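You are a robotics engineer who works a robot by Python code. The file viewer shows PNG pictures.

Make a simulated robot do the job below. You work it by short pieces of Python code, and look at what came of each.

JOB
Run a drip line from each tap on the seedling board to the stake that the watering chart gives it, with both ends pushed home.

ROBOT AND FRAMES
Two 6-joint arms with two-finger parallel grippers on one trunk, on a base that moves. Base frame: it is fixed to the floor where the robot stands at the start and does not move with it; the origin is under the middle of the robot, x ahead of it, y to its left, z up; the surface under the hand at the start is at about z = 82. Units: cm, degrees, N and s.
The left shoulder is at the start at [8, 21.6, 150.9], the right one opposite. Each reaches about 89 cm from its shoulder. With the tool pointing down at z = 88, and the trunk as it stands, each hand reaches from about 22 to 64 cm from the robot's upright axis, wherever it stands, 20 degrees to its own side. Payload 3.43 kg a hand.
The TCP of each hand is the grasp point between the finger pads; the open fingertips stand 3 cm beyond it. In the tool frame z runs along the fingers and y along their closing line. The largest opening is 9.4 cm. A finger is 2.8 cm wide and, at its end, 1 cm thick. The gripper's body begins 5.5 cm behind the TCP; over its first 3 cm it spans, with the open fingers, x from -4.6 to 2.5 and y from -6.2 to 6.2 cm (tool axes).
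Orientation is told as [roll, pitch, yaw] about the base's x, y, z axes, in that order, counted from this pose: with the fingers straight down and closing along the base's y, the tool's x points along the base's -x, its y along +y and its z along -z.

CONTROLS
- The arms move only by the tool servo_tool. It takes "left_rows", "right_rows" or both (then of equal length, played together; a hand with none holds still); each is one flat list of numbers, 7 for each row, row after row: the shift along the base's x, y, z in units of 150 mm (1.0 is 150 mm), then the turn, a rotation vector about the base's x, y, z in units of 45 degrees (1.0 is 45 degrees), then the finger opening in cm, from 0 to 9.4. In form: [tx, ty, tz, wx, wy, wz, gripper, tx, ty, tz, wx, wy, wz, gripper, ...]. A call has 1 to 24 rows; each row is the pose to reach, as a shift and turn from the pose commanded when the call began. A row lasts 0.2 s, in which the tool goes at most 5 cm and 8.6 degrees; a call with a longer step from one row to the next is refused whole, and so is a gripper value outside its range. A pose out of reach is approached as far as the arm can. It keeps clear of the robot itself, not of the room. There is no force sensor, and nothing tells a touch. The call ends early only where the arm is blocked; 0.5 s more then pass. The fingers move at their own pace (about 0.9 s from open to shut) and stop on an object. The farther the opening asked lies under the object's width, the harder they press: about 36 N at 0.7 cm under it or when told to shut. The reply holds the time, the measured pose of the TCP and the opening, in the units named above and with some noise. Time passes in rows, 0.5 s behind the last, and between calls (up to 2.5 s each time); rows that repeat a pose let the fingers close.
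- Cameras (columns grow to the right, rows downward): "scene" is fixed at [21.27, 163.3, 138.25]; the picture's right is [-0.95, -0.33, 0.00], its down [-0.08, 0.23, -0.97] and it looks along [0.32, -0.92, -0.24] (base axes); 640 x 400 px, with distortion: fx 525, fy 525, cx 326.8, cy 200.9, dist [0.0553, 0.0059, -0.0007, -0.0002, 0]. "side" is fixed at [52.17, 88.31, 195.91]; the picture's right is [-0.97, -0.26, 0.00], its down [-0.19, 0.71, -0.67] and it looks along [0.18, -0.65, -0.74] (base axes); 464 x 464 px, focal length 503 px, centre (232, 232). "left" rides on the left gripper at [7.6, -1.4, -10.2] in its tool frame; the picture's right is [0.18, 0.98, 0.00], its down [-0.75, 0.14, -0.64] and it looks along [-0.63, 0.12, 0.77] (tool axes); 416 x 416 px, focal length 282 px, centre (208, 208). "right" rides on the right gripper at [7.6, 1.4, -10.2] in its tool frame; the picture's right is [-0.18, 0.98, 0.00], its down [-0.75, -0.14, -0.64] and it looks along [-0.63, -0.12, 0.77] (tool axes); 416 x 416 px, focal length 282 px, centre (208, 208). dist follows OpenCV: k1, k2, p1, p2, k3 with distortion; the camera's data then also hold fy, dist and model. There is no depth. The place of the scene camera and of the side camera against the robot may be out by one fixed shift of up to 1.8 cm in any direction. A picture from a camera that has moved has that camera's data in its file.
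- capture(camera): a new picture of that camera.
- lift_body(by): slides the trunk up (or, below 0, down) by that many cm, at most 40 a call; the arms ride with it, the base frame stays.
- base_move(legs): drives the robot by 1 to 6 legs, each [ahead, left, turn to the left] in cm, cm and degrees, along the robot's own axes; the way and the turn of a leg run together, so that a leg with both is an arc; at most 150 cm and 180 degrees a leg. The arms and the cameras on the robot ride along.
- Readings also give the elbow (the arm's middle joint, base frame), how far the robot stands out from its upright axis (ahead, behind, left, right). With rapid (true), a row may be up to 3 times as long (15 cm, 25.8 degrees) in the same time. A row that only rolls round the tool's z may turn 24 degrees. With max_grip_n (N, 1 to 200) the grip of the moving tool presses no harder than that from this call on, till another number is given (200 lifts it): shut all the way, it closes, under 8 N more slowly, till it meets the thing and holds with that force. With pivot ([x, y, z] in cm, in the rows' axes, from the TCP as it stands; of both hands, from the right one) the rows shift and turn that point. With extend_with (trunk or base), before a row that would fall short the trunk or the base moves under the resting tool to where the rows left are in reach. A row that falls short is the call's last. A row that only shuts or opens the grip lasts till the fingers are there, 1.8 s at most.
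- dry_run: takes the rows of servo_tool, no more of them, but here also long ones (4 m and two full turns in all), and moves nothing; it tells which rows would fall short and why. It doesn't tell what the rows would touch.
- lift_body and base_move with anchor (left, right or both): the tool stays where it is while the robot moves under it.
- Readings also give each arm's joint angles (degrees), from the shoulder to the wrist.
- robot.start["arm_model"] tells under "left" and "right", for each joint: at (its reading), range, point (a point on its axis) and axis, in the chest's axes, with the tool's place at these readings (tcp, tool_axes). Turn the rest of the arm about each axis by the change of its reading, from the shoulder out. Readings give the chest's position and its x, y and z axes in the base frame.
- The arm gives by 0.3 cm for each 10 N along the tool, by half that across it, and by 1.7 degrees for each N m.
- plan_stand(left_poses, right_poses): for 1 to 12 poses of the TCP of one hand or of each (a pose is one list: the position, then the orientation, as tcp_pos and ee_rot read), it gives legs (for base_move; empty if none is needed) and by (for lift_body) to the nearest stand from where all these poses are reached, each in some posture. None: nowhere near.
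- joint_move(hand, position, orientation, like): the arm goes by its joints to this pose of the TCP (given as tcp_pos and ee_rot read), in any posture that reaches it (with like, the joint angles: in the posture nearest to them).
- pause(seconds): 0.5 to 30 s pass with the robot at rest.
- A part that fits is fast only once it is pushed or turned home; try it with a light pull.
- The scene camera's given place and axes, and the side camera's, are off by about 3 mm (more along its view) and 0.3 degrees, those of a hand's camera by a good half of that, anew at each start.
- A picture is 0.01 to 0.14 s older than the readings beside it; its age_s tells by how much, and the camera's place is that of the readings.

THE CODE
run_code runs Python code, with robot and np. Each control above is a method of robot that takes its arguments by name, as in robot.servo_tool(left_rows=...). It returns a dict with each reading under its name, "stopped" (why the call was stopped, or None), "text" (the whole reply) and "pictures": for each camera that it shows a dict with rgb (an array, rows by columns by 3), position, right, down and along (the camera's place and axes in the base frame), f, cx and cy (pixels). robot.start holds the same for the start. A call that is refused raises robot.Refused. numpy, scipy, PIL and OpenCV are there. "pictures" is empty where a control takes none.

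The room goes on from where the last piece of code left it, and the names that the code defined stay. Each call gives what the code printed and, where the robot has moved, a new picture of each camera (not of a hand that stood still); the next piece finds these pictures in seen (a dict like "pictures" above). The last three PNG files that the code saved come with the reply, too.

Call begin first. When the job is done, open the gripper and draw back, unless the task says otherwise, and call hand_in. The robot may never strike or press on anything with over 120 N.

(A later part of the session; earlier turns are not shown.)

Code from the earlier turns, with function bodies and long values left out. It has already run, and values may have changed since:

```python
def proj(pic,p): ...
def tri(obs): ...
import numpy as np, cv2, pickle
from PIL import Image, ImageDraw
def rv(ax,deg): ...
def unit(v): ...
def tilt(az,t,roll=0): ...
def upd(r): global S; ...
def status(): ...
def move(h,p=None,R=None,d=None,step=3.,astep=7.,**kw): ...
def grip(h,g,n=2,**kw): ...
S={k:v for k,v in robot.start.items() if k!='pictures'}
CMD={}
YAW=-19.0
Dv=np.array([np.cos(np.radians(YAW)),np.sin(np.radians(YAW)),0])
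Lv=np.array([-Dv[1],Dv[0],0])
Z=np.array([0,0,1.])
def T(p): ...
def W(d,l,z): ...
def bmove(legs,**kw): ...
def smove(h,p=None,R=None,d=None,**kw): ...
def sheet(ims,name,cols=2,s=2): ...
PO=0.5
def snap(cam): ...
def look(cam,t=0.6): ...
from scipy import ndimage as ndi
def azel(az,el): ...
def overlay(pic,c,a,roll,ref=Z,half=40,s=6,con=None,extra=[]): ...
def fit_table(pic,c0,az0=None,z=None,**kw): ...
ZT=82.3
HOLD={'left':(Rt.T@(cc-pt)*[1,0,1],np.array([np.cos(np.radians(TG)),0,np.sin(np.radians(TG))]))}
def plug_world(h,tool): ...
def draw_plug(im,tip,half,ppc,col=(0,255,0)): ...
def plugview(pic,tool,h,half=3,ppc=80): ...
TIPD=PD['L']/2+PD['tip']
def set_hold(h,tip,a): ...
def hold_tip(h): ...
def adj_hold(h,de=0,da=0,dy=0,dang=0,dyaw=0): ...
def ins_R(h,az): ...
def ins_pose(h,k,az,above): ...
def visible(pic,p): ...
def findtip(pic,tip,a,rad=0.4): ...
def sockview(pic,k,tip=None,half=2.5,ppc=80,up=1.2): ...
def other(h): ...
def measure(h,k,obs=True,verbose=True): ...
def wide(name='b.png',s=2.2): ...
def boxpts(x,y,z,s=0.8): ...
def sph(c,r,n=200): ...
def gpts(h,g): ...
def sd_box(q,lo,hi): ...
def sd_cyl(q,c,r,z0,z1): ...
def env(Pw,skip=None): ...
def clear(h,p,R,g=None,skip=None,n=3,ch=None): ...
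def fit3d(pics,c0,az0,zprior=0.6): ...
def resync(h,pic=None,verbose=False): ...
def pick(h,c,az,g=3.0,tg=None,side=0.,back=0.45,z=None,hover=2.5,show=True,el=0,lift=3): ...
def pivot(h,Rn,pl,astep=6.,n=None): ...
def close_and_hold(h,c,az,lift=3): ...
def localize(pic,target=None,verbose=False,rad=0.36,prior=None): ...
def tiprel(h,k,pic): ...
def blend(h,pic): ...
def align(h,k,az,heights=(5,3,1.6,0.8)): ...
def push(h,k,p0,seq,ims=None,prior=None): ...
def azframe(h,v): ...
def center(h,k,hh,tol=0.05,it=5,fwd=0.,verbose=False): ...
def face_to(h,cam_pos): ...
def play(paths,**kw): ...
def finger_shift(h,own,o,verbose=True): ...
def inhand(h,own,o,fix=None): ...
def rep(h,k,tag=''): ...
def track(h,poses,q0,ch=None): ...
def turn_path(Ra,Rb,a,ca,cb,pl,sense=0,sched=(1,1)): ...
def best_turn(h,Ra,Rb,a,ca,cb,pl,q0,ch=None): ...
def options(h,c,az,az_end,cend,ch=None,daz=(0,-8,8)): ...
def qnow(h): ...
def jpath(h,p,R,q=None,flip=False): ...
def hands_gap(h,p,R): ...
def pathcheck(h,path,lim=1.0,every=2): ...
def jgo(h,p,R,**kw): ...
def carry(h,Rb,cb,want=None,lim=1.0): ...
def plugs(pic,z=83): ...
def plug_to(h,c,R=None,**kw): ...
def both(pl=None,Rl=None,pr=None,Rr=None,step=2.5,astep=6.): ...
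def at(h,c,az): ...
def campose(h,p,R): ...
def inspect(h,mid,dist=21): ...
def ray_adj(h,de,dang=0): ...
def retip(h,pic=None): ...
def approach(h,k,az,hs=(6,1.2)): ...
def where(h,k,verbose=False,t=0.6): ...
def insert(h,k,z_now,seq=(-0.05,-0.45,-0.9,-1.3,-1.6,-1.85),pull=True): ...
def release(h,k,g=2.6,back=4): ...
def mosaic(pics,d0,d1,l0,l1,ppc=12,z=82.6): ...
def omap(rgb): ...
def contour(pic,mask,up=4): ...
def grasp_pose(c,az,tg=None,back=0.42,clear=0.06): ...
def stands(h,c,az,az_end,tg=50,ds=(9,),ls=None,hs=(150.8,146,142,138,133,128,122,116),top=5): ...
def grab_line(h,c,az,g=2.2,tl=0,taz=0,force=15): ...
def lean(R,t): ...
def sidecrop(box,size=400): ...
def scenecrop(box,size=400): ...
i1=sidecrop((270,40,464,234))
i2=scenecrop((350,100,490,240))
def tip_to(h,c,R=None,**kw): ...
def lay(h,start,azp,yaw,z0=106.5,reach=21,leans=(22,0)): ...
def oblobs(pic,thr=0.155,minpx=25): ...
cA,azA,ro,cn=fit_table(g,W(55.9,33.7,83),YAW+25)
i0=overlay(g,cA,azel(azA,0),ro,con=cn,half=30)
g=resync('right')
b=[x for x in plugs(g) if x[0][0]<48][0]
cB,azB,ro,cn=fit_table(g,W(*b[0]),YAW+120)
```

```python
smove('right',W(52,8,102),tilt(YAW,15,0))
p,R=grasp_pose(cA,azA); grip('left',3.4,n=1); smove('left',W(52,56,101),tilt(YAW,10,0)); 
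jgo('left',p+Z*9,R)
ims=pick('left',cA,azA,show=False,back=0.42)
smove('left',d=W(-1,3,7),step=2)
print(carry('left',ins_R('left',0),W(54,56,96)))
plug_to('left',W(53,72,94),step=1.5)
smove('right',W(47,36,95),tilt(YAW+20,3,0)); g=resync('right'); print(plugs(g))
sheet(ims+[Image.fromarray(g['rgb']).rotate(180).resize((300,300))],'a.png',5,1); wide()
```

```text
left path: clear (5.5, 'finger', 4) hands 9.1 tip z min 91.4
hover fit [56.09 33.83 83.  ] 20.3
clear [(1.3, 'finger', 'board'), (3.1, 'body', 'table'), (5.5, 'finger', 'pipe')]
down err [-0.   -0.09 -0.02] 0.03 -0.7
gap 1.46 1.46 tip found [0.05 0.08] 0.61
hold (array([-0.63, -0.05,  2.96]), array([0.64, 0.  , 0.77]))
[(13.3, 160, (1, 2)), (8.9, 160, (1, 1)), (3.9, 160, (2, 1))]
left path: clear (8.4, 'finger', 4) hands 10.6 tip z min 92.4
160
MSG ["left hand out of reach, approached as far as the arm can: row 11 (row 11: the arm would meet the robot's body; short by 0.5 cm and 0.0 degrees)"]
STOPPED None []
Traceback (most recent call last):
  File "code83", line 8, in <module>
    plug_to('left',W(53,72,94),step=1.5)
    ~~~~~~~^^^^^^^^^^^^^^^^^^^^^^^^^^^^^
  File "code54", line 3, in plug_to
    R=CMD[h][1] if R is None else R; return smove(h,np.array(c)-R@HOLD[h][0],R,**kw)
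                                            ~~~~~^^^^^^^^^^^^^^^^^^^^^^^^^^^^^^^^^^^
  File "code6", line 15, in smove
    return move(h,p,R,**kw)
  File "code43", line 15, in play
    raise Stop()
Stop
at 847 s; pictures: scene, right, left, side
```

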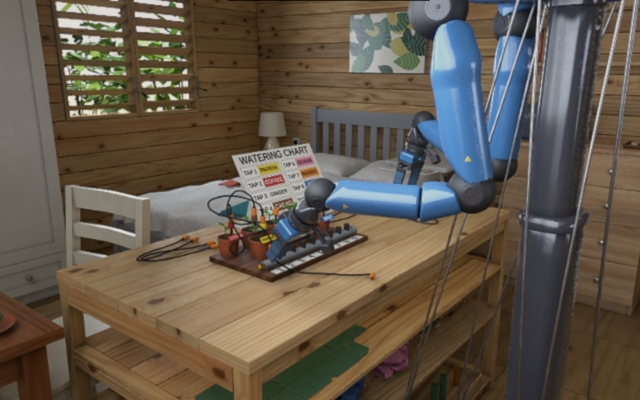

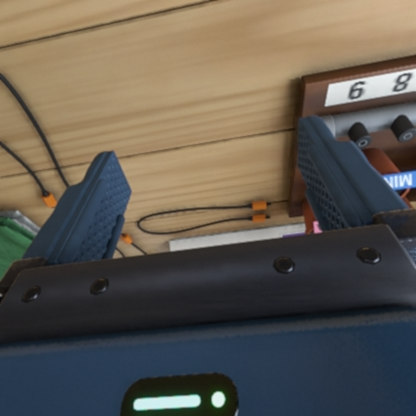

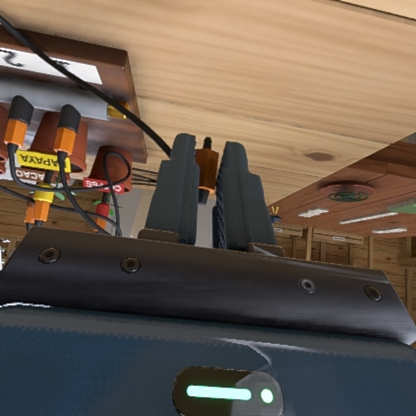

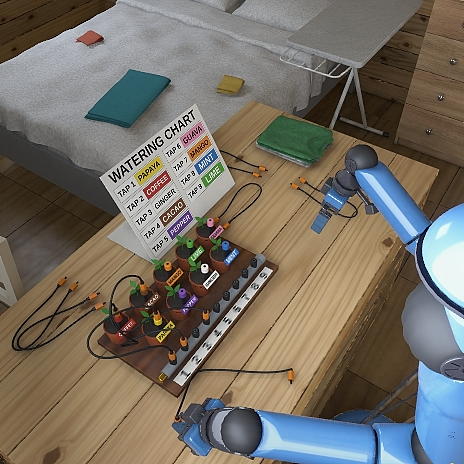

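```python
resync('left')
plug_to('left',W(54,68,104),ins_R('left',-35),step=1.5)
plug_to('left',W(52,62,120),step=1.2)
plug_to('left',W(52,62,128),step=1.0); upd(robot.pause(seconds=3)); status()
sheet([sidecrop((130,250,350,464),450),scenecrop((230,90,430,290),450)],'a.png',2,1)
```

```text
MSG ["left hand out of reach, approached as far as the arm can: row 1 (row 1: the arm would meet the robot's body; short by 1.5 cm and 5.0 degrees)"]
STOPPED None ['left']
Traceback (most recent call last):
  File "code84", line 3, in <module>
    plug_to('left',W(54,68,104),ins_R('left',-35),step=1.5)
    ~~~~~~~^^^^^^^^^^^^^^^^^^^^^^^^^^^^^^^^^^^^^^^^^^^^^^^^
  File "code54", line 3, in plug_to
    R=CMD[h][1] if R is None else R; return smove(h,np.array(c)-R@HOLD[h][0],R,**kw)
                                            ~~~~~^^^^^^^^^^^^^^^^^^^^^^^^^^^^^^^^^^^
  File "code6", line 15, in smove
    return move(h,p,R,**kw)
  File "code43", line 15, in play
    raise Stop()
Stop
at 848 s; pictures: scene, side
```

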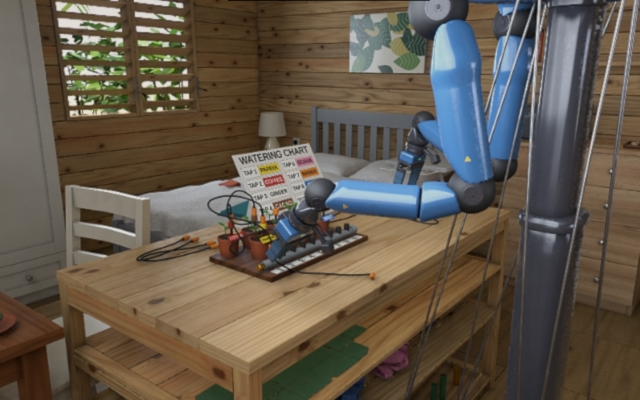

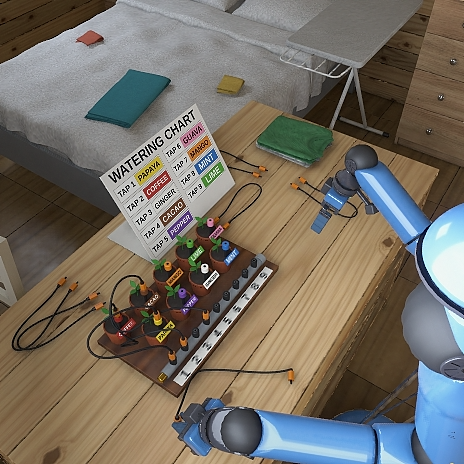

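```python
status()
smove('left',d=W(2,-3,2),step=1.5)
bmove([[-6,0,0]],anchor='left'); resync('left'); resync('right')
plug_to('left',W(55,64,106),ins_R('left',-25),step=1.5)
plug_to('left',W(53,62,120),step=1.2)
plug_to('left',W(53,62,128),step=1.0); upd(robot.pause(seconds=3)); status()
sheet([sidecrop((130,250,350,464),450),scenecrop((230,90,430,290),450)],'a.png',2,1)
```

```text
left [71.09 51.25 95.97] [ -0.2 -39.9 -19.2] gap 1.46 q [ 26.8 -20.    0.  111.9  20.2 -56.7 -32.4] err [0. 0. 0.] 0.0
right [ 51.64  -9.57 102.1 ] [  0.2 -15.1 -18.9] gap 9.38 q [ 19.2  -3.9   0.  116.5   5.2 -98.4 -18.3] err [-0.13 -0.2   0.1 ] 0.27
chest [21.24, 35.02, 149.58] base [21.13, 35.34, -19.3] t 848.2
base [15.32, 37.22, -19.5] [ 2.37 40.18  0.  ]
Traceback (most recent call last):
  File "code85", line 7, in <module>
    plug_to('left',W(53,62,128),step=1.0); upd(robot.pause(seconds=3)); status()
    ~~~~~~~^^^^^^^^^^^^^^^^^^^^^^^^^^^^^^
  File "code54", line 3, in plug_to
    R=CMD[h][1] if R is None else R; return smove(h,np.array(c)-R@HOLD[h][0],R,**kw)
                                            ~~~~~^^^^^^^^^^^^^^^^^^^^^^^^^^^^^^^^^^^
  File "code6", line 14, in smove
    if w<-0.5 or b>40: raise Exception(f'bad path {w} {b} {q}')
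                       ^^^^^^^^^^^^^^^^^^^^^^^^^^^^^^^^^^^^^^^^
Exception: bad path -9.8 3.9 [  14.53   19.25    0.    142.49   29.63 -124.77  -13.92]
at 857 s; pictures: scene, right, left, side
```

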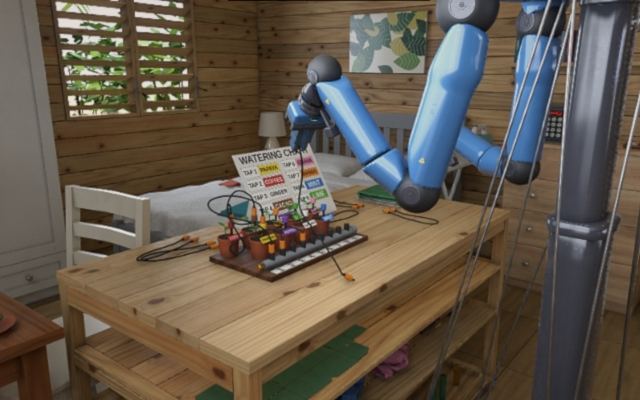

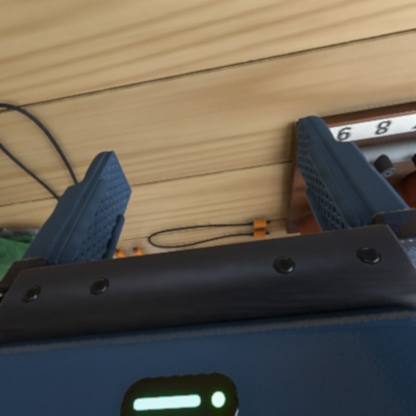

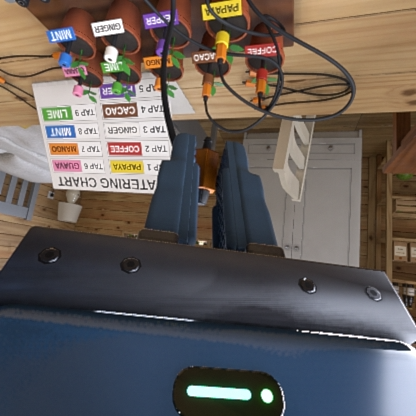

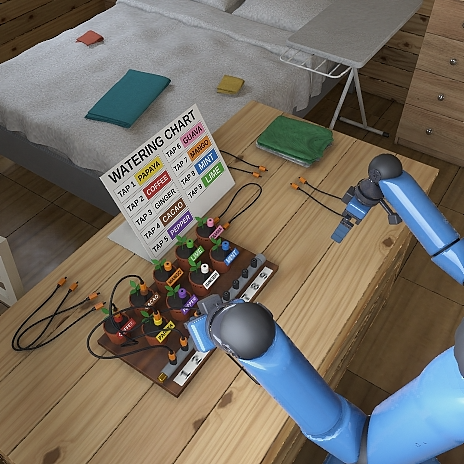

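```python
bmove([[-5,0,0]]); resync('left'); resync('right')
Rh=rv(azel(YAW-25+90,0),-22)@ins_R('left',-25)
plug_to('left',W(50,60,124),Rh,step=1.0,astep=4)
plug_to('left',W(50,60,134),step=1.0); upd(robot.pause(seconds=3)); status()
sheet([sidecrop((130,250,350,464),450),scenecrop((230,90,430,290),450)],'a.png',2,1)
```

```text
base [10.99, 38.96, -19.4] [-2.29 40.42  0.  ]
resync left [ 0.34 -0.24 -0.33] 0.3
resync right [ 0.64 -0.2  -0.35] 0.44
left [ 64.95  42.59 134.94] [  0.2 -61.9 -43.9] gap 1.46 q [  16.6   15.1    0.   146.8   36.5 -103.8  -12.3] err [0.2  0.08 0.11] 0.33
right [ 41.24  -6.01 102.19] [  0.1 -15.1 -18.9] gap 9.38 q [ 19.2  -3.9   0.  116.5   5.2 -98.4 -18.3] err [-0.08 -0.02  0.1 ] 0.06
chest [10.82, 38.63, 149.55] base [10.97, 38.97, -19.4] t 871.1
at 871 s; pictures: scene, right, left, side, a.png
```

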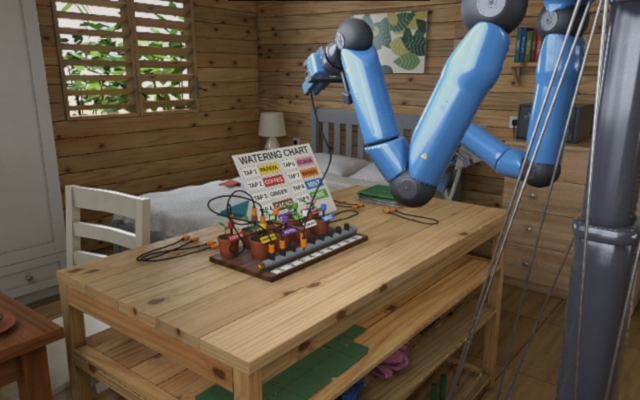

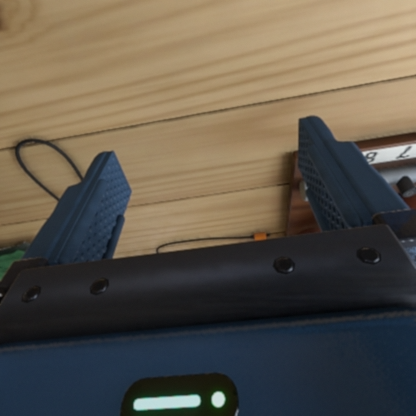

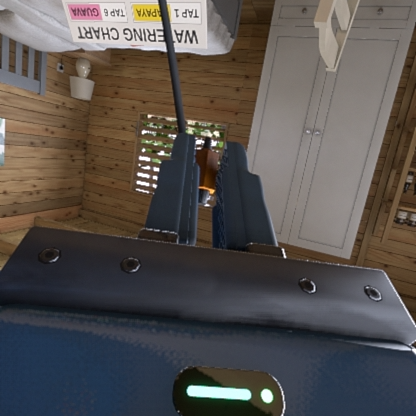

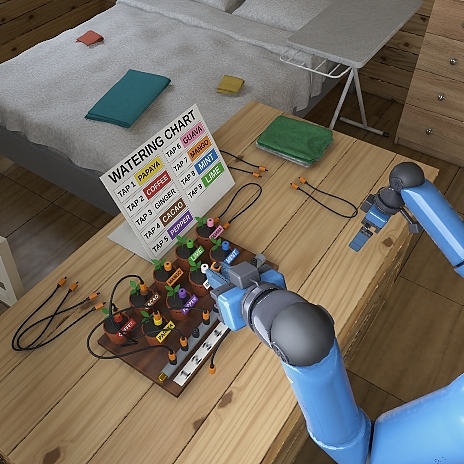

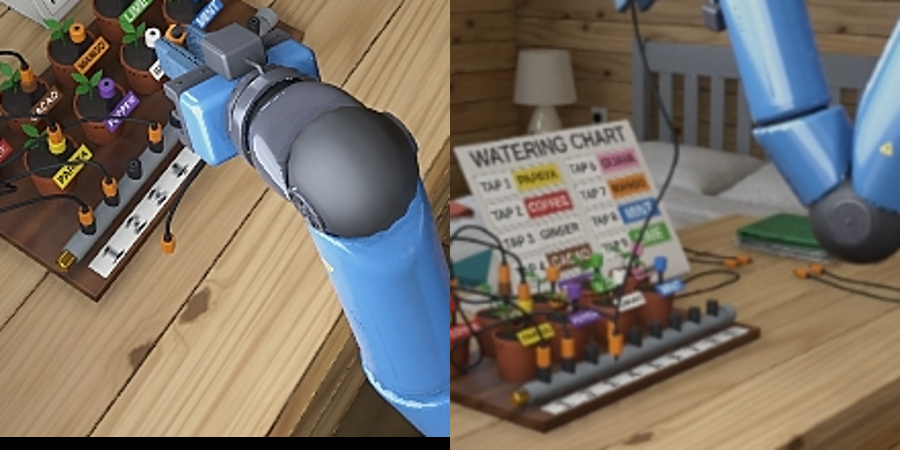

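```python
sd,sc=snap('side'),snap('scene')
ph,e=tri([(sd,130+169/450*220,250+243/450*220),(sc,230+(615-450)/450*200,90+338/450*200)]); print(T(ph),e)
ph=ph+np.array([0.35,-1.85,-0.5]); print(T(ph))
def air_pose(c,az,a=None,over=0.68,back=0.38,t=42):
    """hand pose that takes a plug with middle c and axis a (default straight down)"""
    R=tilt(YAW+az,t,0)
    if a is not None:
        ax=np.cross(-Z,a); s=np.linalg.norm(ax)
        if s>1e-6: R=rv(ax,np.degrees(np.arcsin(s)))@R
    al=np.array([np.sin(np.radians(t)),0,np.cos(np.radians(t))]); el=np.array([-al[2],0,al[0]]); cl=np.array([-1.4,0,3])-el*over+al*back
    return np.array(c)-R@cl,R,(cl,al)
p,R,_=air_pose(ph,35); f=azel(YAW+35,0); l=np.cross(Z,f)
smove('right',W(46,25,100),tilt(YAW+35,42,0))
HP=[]
for d in (-f*7+l*5+Z*2,-f*7-l*5+Z*2,-f*6+Z*1):
    print(hands_gap('right',p+d,R)); smove('right',p+d,R,step=2); HP.append(look('right',1.0))
sheet([Image.fromarray(x['rgb']).rotate(180) for x in HP],'a.png',3,1)
for x in HP: print(proj(x,ph),[(round(b[0]),round(b[1]),b[2]) for b in oblobs(x)])
```

```text
[53.66 59.86 94.29] [array([-1.9,  0.3]), array([ 1.5, -0.1])]
[54.6  58.22 93.79]
10.346634955038818
20.1995877813771
15.52563370338905
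[156.03 179.92] [(393, 128, 231), (21, 164, 875), (103, 148, 50), (382, 159, 294), (146, 168, 880), (87, 163, 171), (259, 188, 1490), (181, 202, 151)]
[279.24 157.62] [(10, 150, 573), (90, 144, 724), (278, 146, 547), (401, 139, 77), (177, 150, 440), (214, 151, 280), (387, 154, 563), (134, 175, 150), (52, 174, 31), (259, 193, 590), (294, 179, 49), (187, 183, 25), (39, 190, 761), (299, 189, 38), (214, 193, 46), (196, 201, 108), (173, 220, 397), (40, 218, 214)]
[218.48 176.9 ] [(7, 67, 33), (408, 130, 152), (43, 160, 1263), (216, 165, 624), (136, 163, 575), (381, 159, 402), (171, 164, 308), (262, 193, 808), (156, 188, 110), (15, 201, 369), (193, 200, 103), (152, 219, 30), (130, 231, 202), (5, 231, 130), (150, 234, 147)]
at 882 s; pictures: scene, right, side, a.png
```

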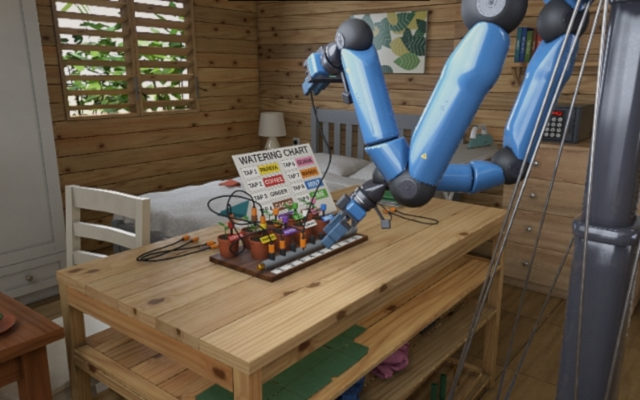

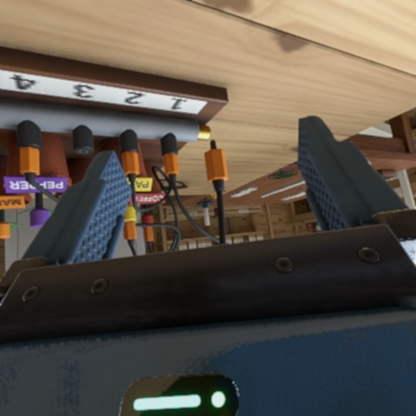

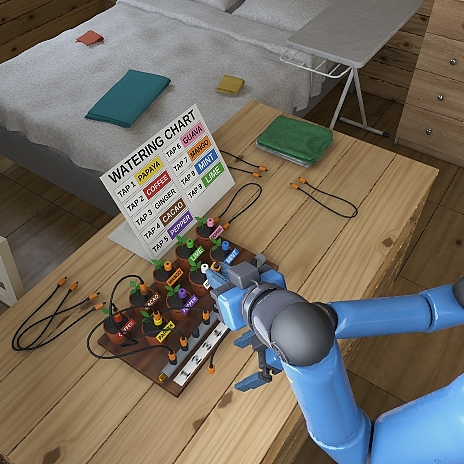

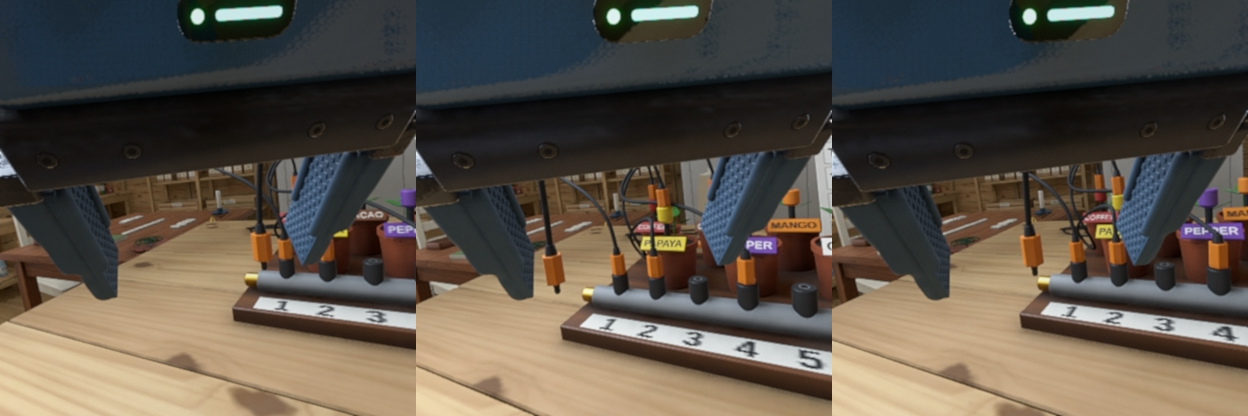

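```python
def blob_near(pic,p,rad=22):
    uv=proj(pic,p); bs=[b for b in oblobs(pic) if b[2]>150]; b=min(bs,key=lambda b:np.hypot(b[0]-uv[0],b[1]-uv[1])); return b
def hang_fit(pics,c0):
    c,e=tri([(x,*blob_near(x,c0)[:2]) for x in pics]); tips=[]
    for x in pics:
        t,s,_=findtip(x,c-Z*TIPD,-Z,0.6); tips.append((x,*proj(x,t)))
    t,e2=tri(tips); print('centre',T(c),e,'tip',T(t),e2,'len',round(np.linalg.norm(t-c),2)); return c,t
c1,_=tri([(HP[1],278,146),(HP[2],216,165)]); print(T(c1))
p,R,_=air_pose(c1,75); f=azel(YAW+75,0); smove('right',p-f*5+Z*1.5,R,step=2); HP.append(look('right',1.0))
p,R,_=air_pose(c1,45); f=azel(YAW+45,0); smove('right',p-f*4+Z*1,R,step=2); HP.append(resync('right'))
c,t=hang_fit(HP[1:],c1)
sheet([overlay(x,c,unit(t-c),0,ref=Dv,half=35,s=4) for x in HP[1:]],'a.png',4,1)
```

```text
[54.19 57.9  93.01]
centre [54.12 57.91 93.03] [array([ 0.8, -0.4]), array([ 0.8, -0.1]), array([0.3, 1.4]), array([-2.2, -0.9])] tip [54.13 57.86 91.06] [array([-0.2, -1.3]), array([ 0.2, -0.7]), array([0. , 0.8]), array([-0.2,  1.3])] len 1.97
at 887 s; pictures: scene, right, side, a.png
```

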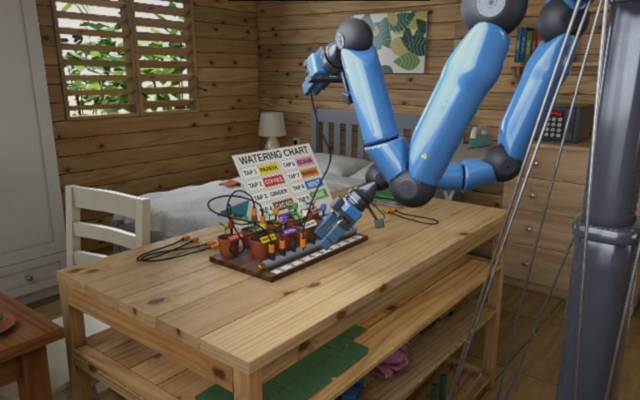

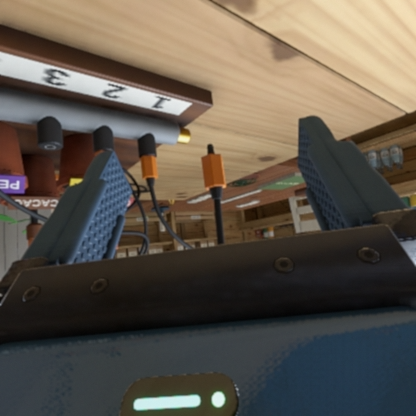

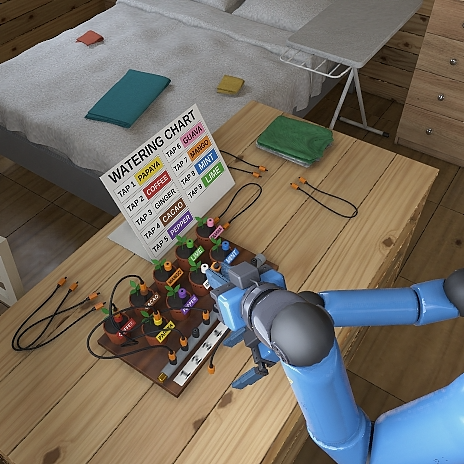

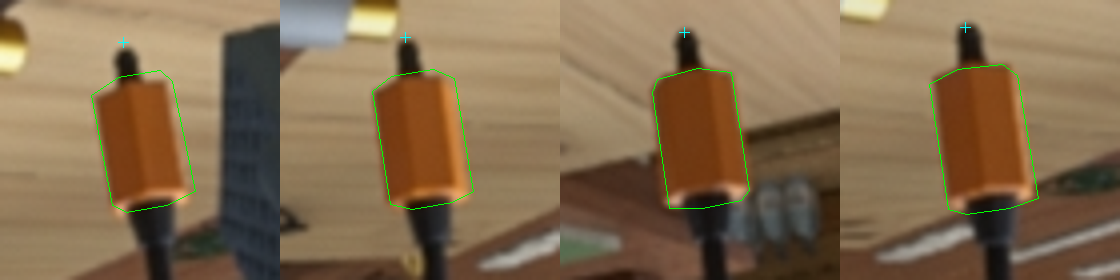

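```python
def air_pick(h,c,az,g=3.4):
    p,R,hold=air_pose(c,az); f=azel(YAW+az,0); grip(h,g,n=1,max_grip_n=200)
    print('hands',hands_gap(h,p,R),clear(h,p,R))
    smove(h,p-f*3.5,R,step=2); a=resync(h); smove(h,p,R,step=1.0); b=look(h,0.8)
    t,s,x=findtip(b,b['tool'][0]+b['tool'][1]@(hold[0]+hold[1]*TIPD),-Z,0.7); want=b['tool'][0]+b['tool'][1]@(hold[0]+hold[1]*TIPD)
    e=(c-Z*TIPD)-want; ef=f*(e@f); d=(t-want); d=d-f*(d@f); print('tip off',azframe(h,d),'score',round(s,2),'fwd',round(e@f,2))
    if s<0.3: d=e-ef
    if np.linalg.norm(d+ef)>0.1: move(h,d=d+ef,step=.5); b=look(h,0.8)
    gap=grip(h,0,n=4); HOLD[h]=hold; g2=look(h); t,s,x,_=retip(h,g2); print('gap',gap,S[h+'_finger_gap'])
    if s>0.3: set_hold(h,g2['tool'][1].T@(t-g2['tool'][0]),hold[1])
    print(HOLD[h])
    ims=[Image.fromarray(x['rgb']).crop((150,110,270,230)).resize((300,300),Image.BICUBIC) for x in (a,b)]+[plugview(g2,g2['tool'],h,2.5,60)[0]]
    if not 1.2<S[h+'_finger_gap']<1.6: sheet(ims,'a.png',3,1); raise Exception('bad gap')
    return ims
ims=air_pick('right',(c+t+Z*TIPD)/2,15)
sheet(ims,'a.png',3,1)
Rl=rv(azel(YAW-20+90,0),-10)@ins_R('left',-20)
both(W(52,60,118)-Rl@HOLD['left'][0],Rl,*at('right',W(53,38,97),30),step=1.5)
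both(*at('left',W(53,52,100),-20),*at('right',W(53,28,100),35),step=1.5); wide()
```

```text
hands 11.609490574601931 [(9.2, 'finger', 2), (9.7, 'finger', 'board'), (9.7, 'finger', 1)]
tip off [ 0.    0.22 -0.15] score 0.64 fwd 0.14
right own tip [-0.05 -0.02] 0.6
gap 1.25 1.25
(array([-0.66,  0.05,  2.81]), array([0.67, 0.  , 0.74]))
at 903 s; pictures: scene, right, left, side, a.png, b.png
```

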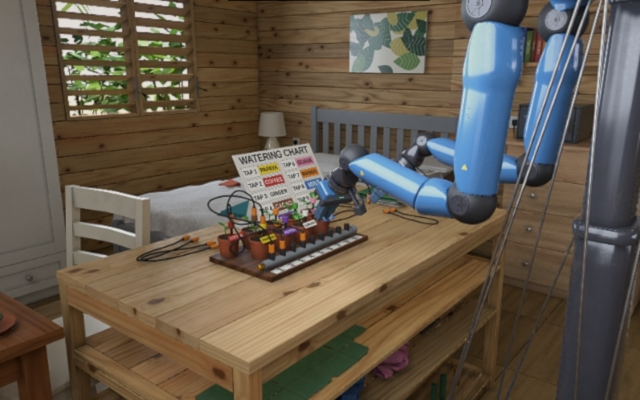

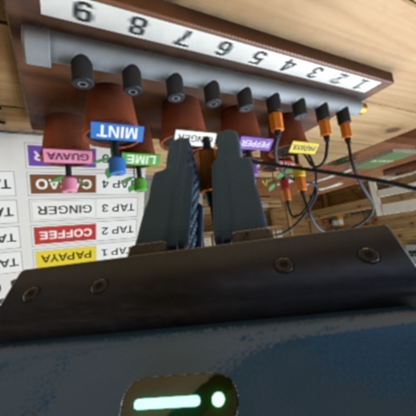

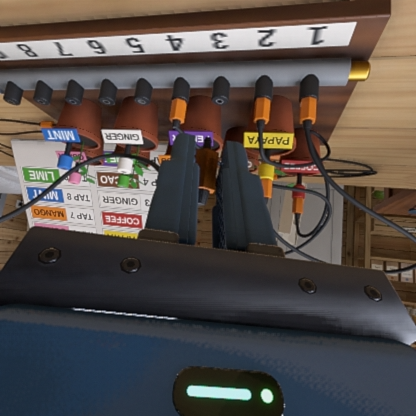

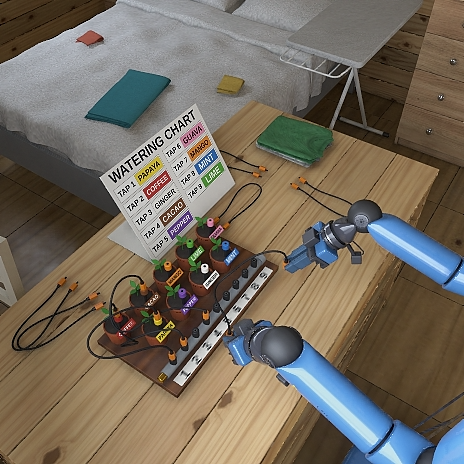

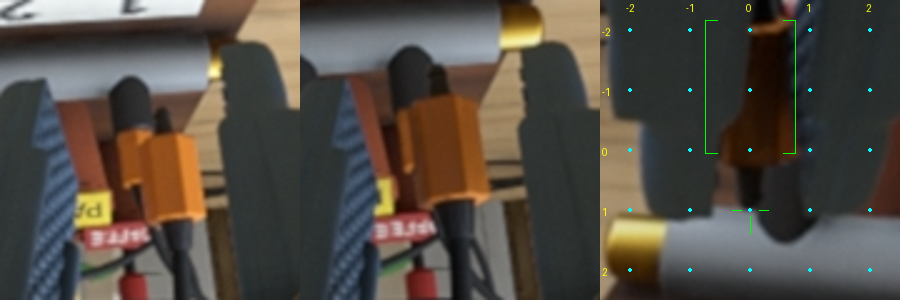

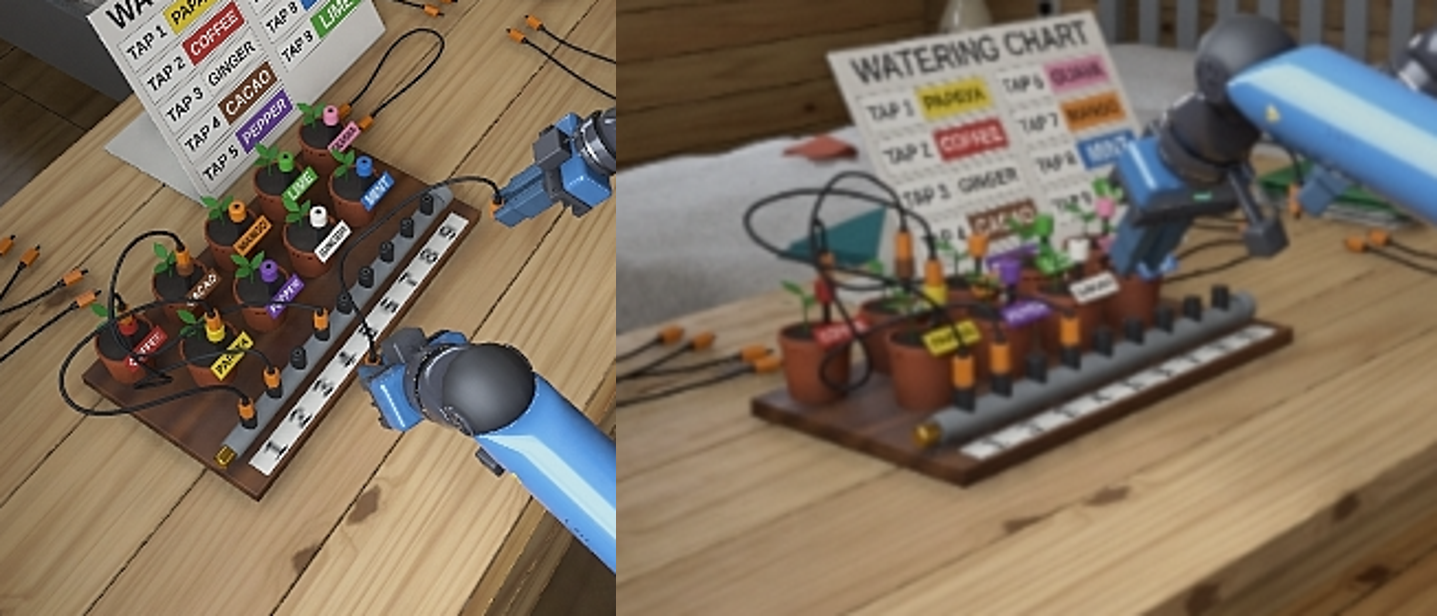

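```python
adj_hold('left',dang=-2)
i1,_,ob1=inspect('left',W(46,46,90.5)); i2,_,ob2=inspect('right',W(46,38,90.5))
sheet([i1,i2],'a.png',2,1); retip('left'); retip('right');
```

```text
obs tip [0.12 0.03] 1.07 e in tool [-0.74 -0.    0.67]
finger edges: end -0.03 +x side 0.13
finger shift along e,a -0.12 0.06
obs tip [-0.2  -0.07] 0.94 e in tool [ 0.74  0.02 -0.67]
finger edges: end 0.03 +x side 0.01
finger shift along e,a 0.01 0.03
left own tip [-0.02 -0.25] 0.55
right own tip [ 0.   -0.02] 1.14
at 909 s; pictures: scene, right, left, side, a.png
```

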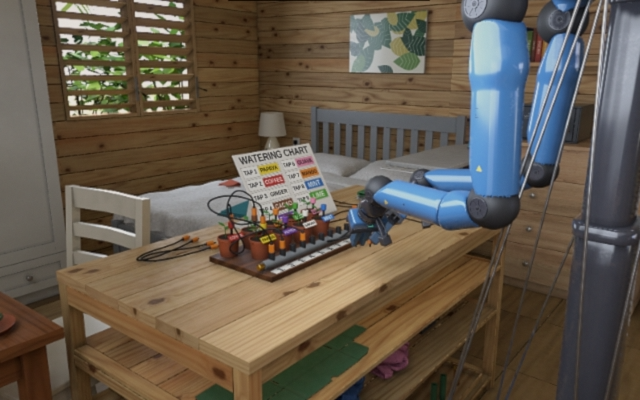

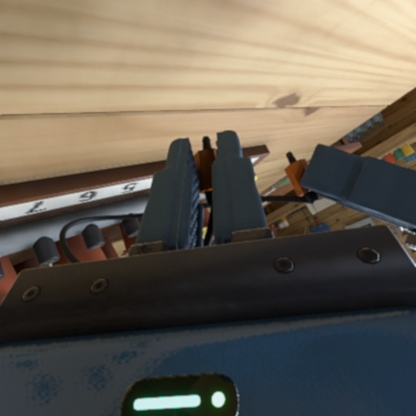

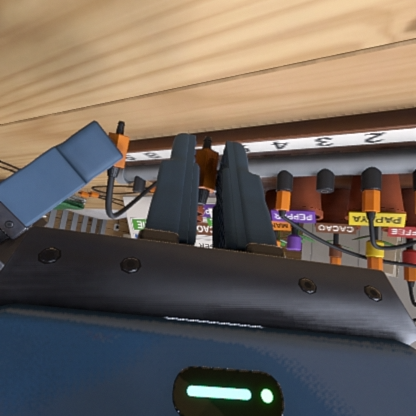

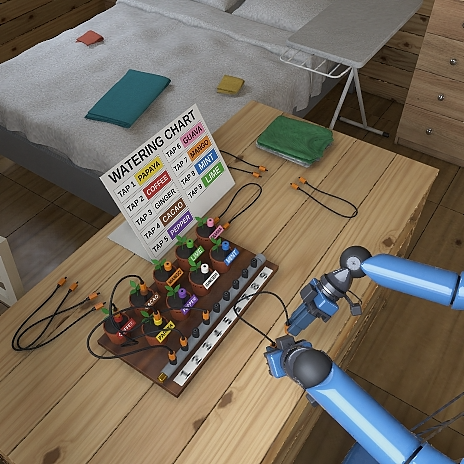

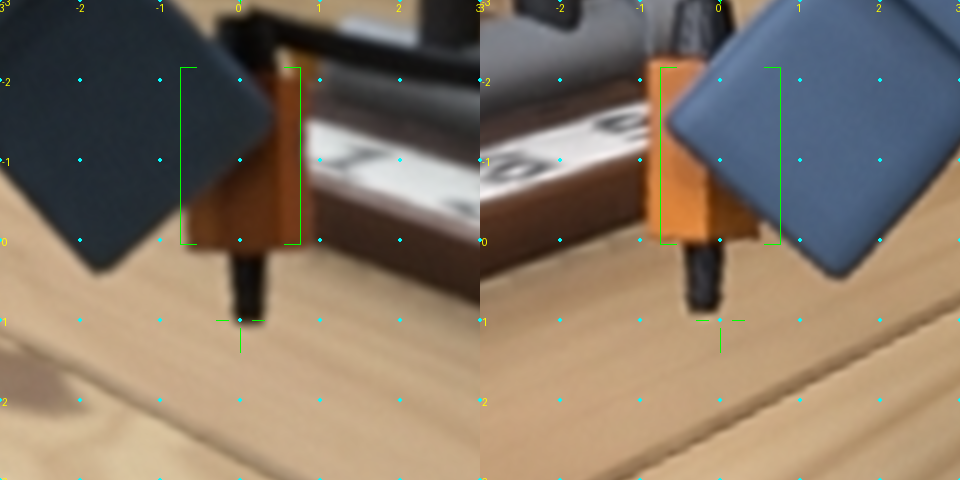

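```python
ray_adj('left',0.17,0); ray_adj('right',0.08,0)
both(*at('left',W(48,48,102),-15),*at('right',W(48,20,102),40),step=2)
b=T(np.r_[S['robot x, y, heading'][:2],0]); bmove([[8.6-b[0],36-b[1],0]]); resync('left'); resync('right')
both(*at('left',W(57,41,100),0),*at('right',W(55,13,102),45))
retip('left'); retip('right')
sheet(approach('left',5,0),'a.png',3,1); wide(s=1.6)
```

```text
left hold (array([-0.76, -0.04,  3.17]), array([0.67, 0.  , 0.74]))
right hold (array([-0.7 ,  0.04,  2.89]), array([0.67, 0.  , 0.74]))
base [19.71, 30.79, -19.4] [ 8.61 35.53  0.  ]
left own tip [-0.02 -0.02] 0.74
right own tip [ 0.   -0.25] 0.52
reach [-26.   2.   0.  79. -25. -46.  39.] 64 clear [(1.5, 'finger', 'pipe'), (1.5, 'finger', 4), (2.1, 'finger', 6)] hands 22.2
 fwd,left,up [-0.04  0.03  1.25] [3, 5, 6, 7]
 fwd,left,up [0.03 0.01 0.41] [3, 5, 6, 7]
at 924 s; pictures: scene, right, left, side, a.png, b.png
```

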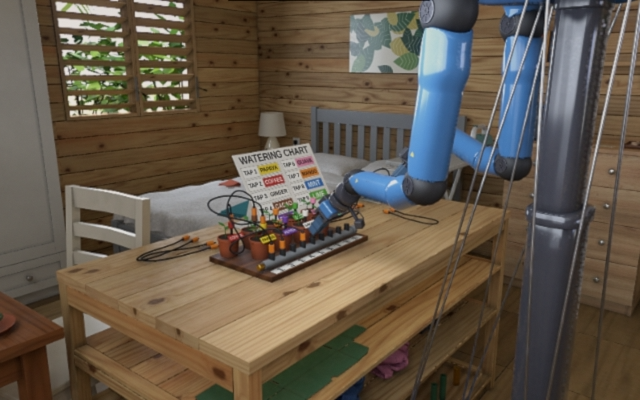

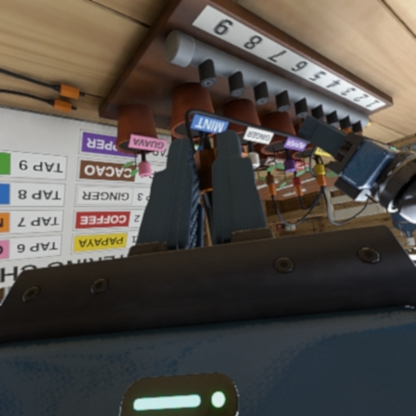

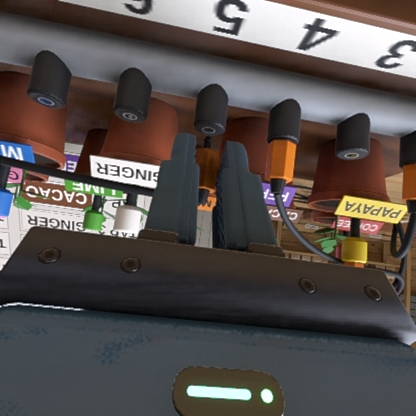

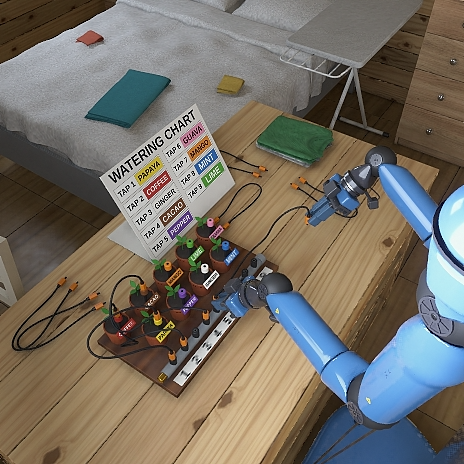

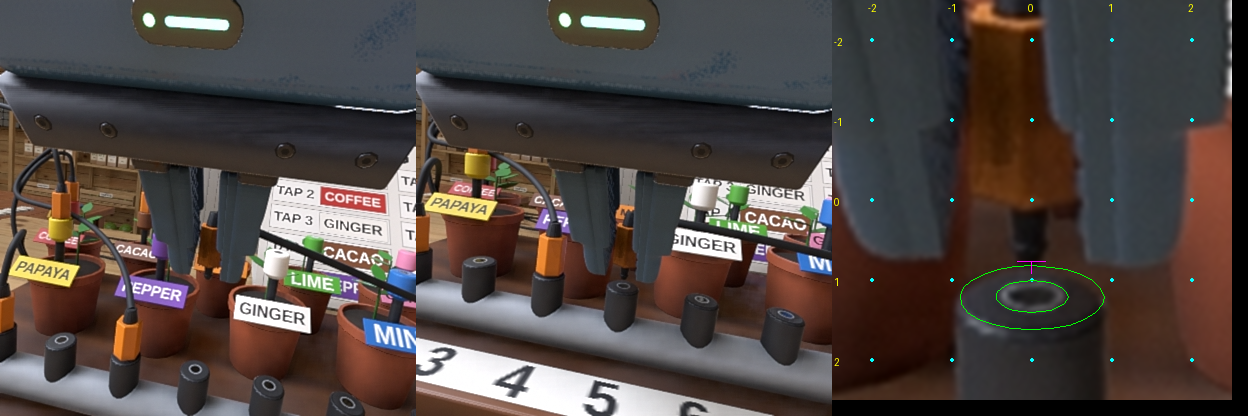

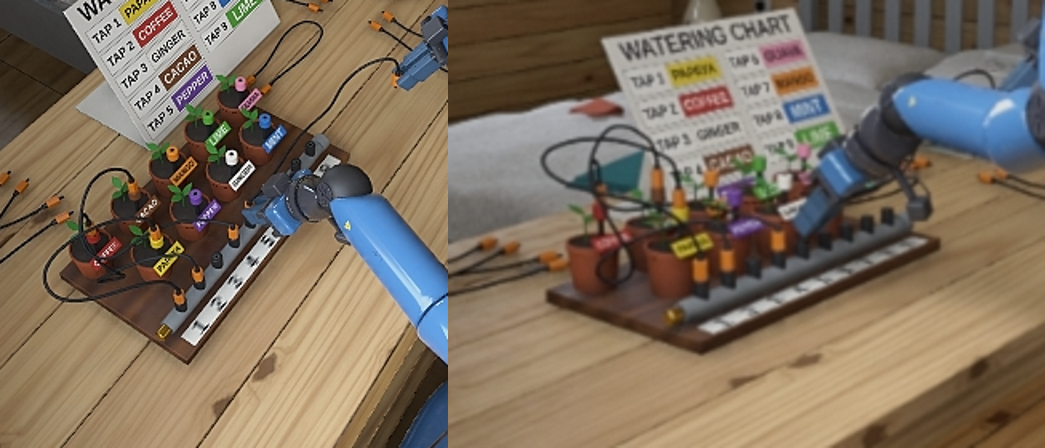

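```python
ok,zc,ims=insert('left',5,0.41); print(ok)
assert ok
ims.append(release('left',5)); sheet(ims[-6:],'a.png',6,1)
smove('left',d=W(-7,3,4),step=2); smove('left',W(57,72,102),tilt(YAW-10,35,0))
plug_to('right',W(60,24,112),step=2)
bmove([[0,6,0]],anchor='right'); resync('left'); resync('right')
plug_to('right',W(68,42,118),step=2); wide('c.png',1.5)
plug_to('right',W(74,52,112),step=2); wide('b.png',1.5)
```

```text
-0.05 [ 0.03  0.04 -0.02] [3, 6, 7] ang 0.49 gap 1.46
-0.45 [ 0.02  0.01 -0.25] [3, 6, 7] ang 0.17 gap 1.46
-0.9 [ 0.03  0.   -0.43] [3, 6, 7] ang 0.67 gap 1.46
-1.3 [ 0.01 -0.01 -0.56] [3, 6, 7] ang 0.96 gap 1.46
-1.6 [ 0.01 -0.01 -0.97] [3, 6, 7] ang 0.89 gap 1.46
-1.85 [ 0.03 -0.01 -0.98] [3, 6, 7] ang 1.01 gap 1.46
pull [-0.   -0.   -0.97]
True
base [21.37, 36.52, -19.6] [ 8.32 41.49  0.  ]
at 952 s; pictures: scene, right, left, side, a.png, c.png, b.png
```

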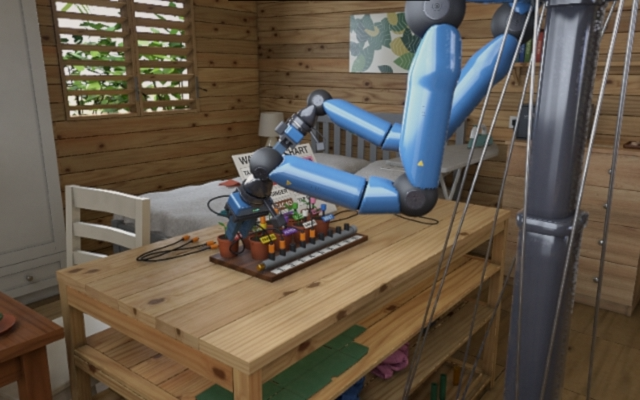

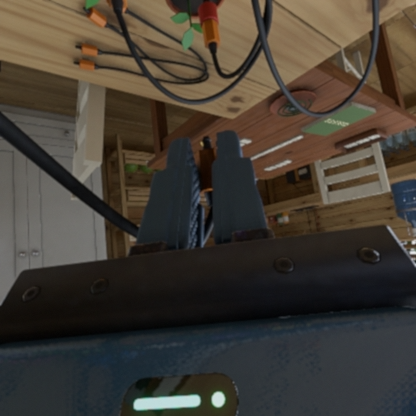

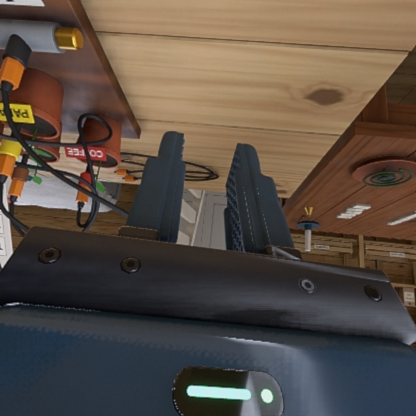

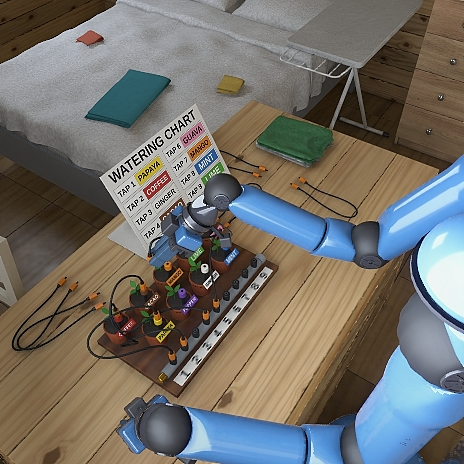

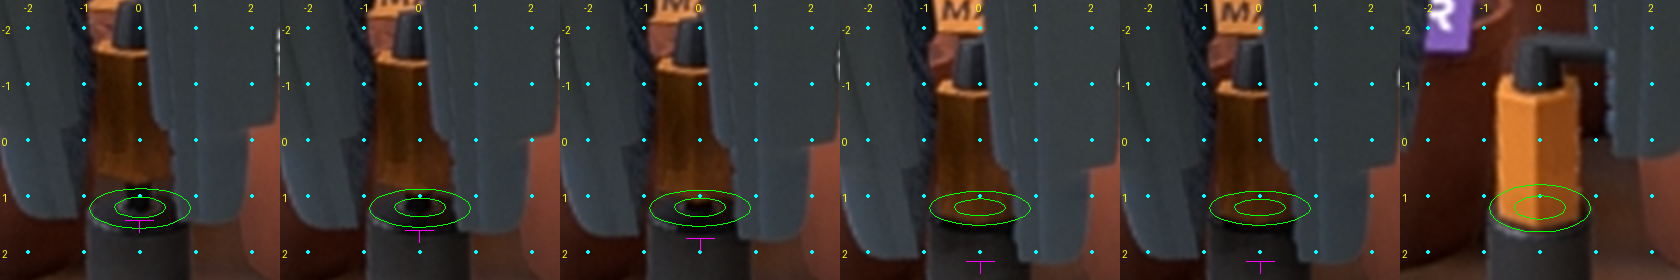

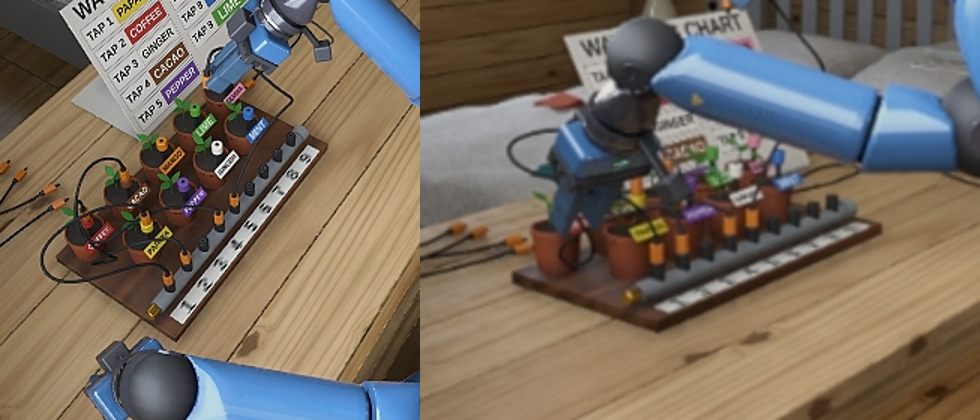

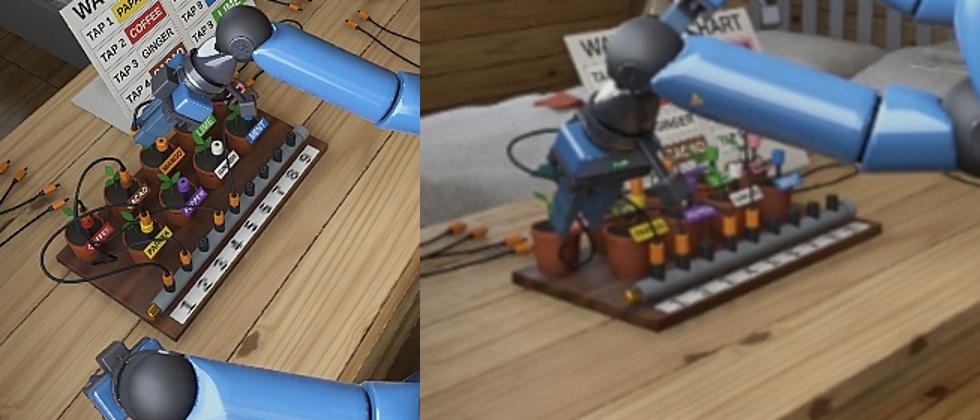

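```python
smove('left',W(57,70,108),tilt(YAW-50,48,0)); grip('left',9.4,n=1); a=look('left')
plug_to('right',W(68,40,122),step=2); b=look('left',1)
sheet([Image.fromarray(x['rgb']).crop((0,0,416,260)).rotate(180) for x in (a,b)],'a.png',2,1.8); wide(s=1.6)
```

```text
at 962 s; pictures: scene, right, left, side, a.png, b.png
```

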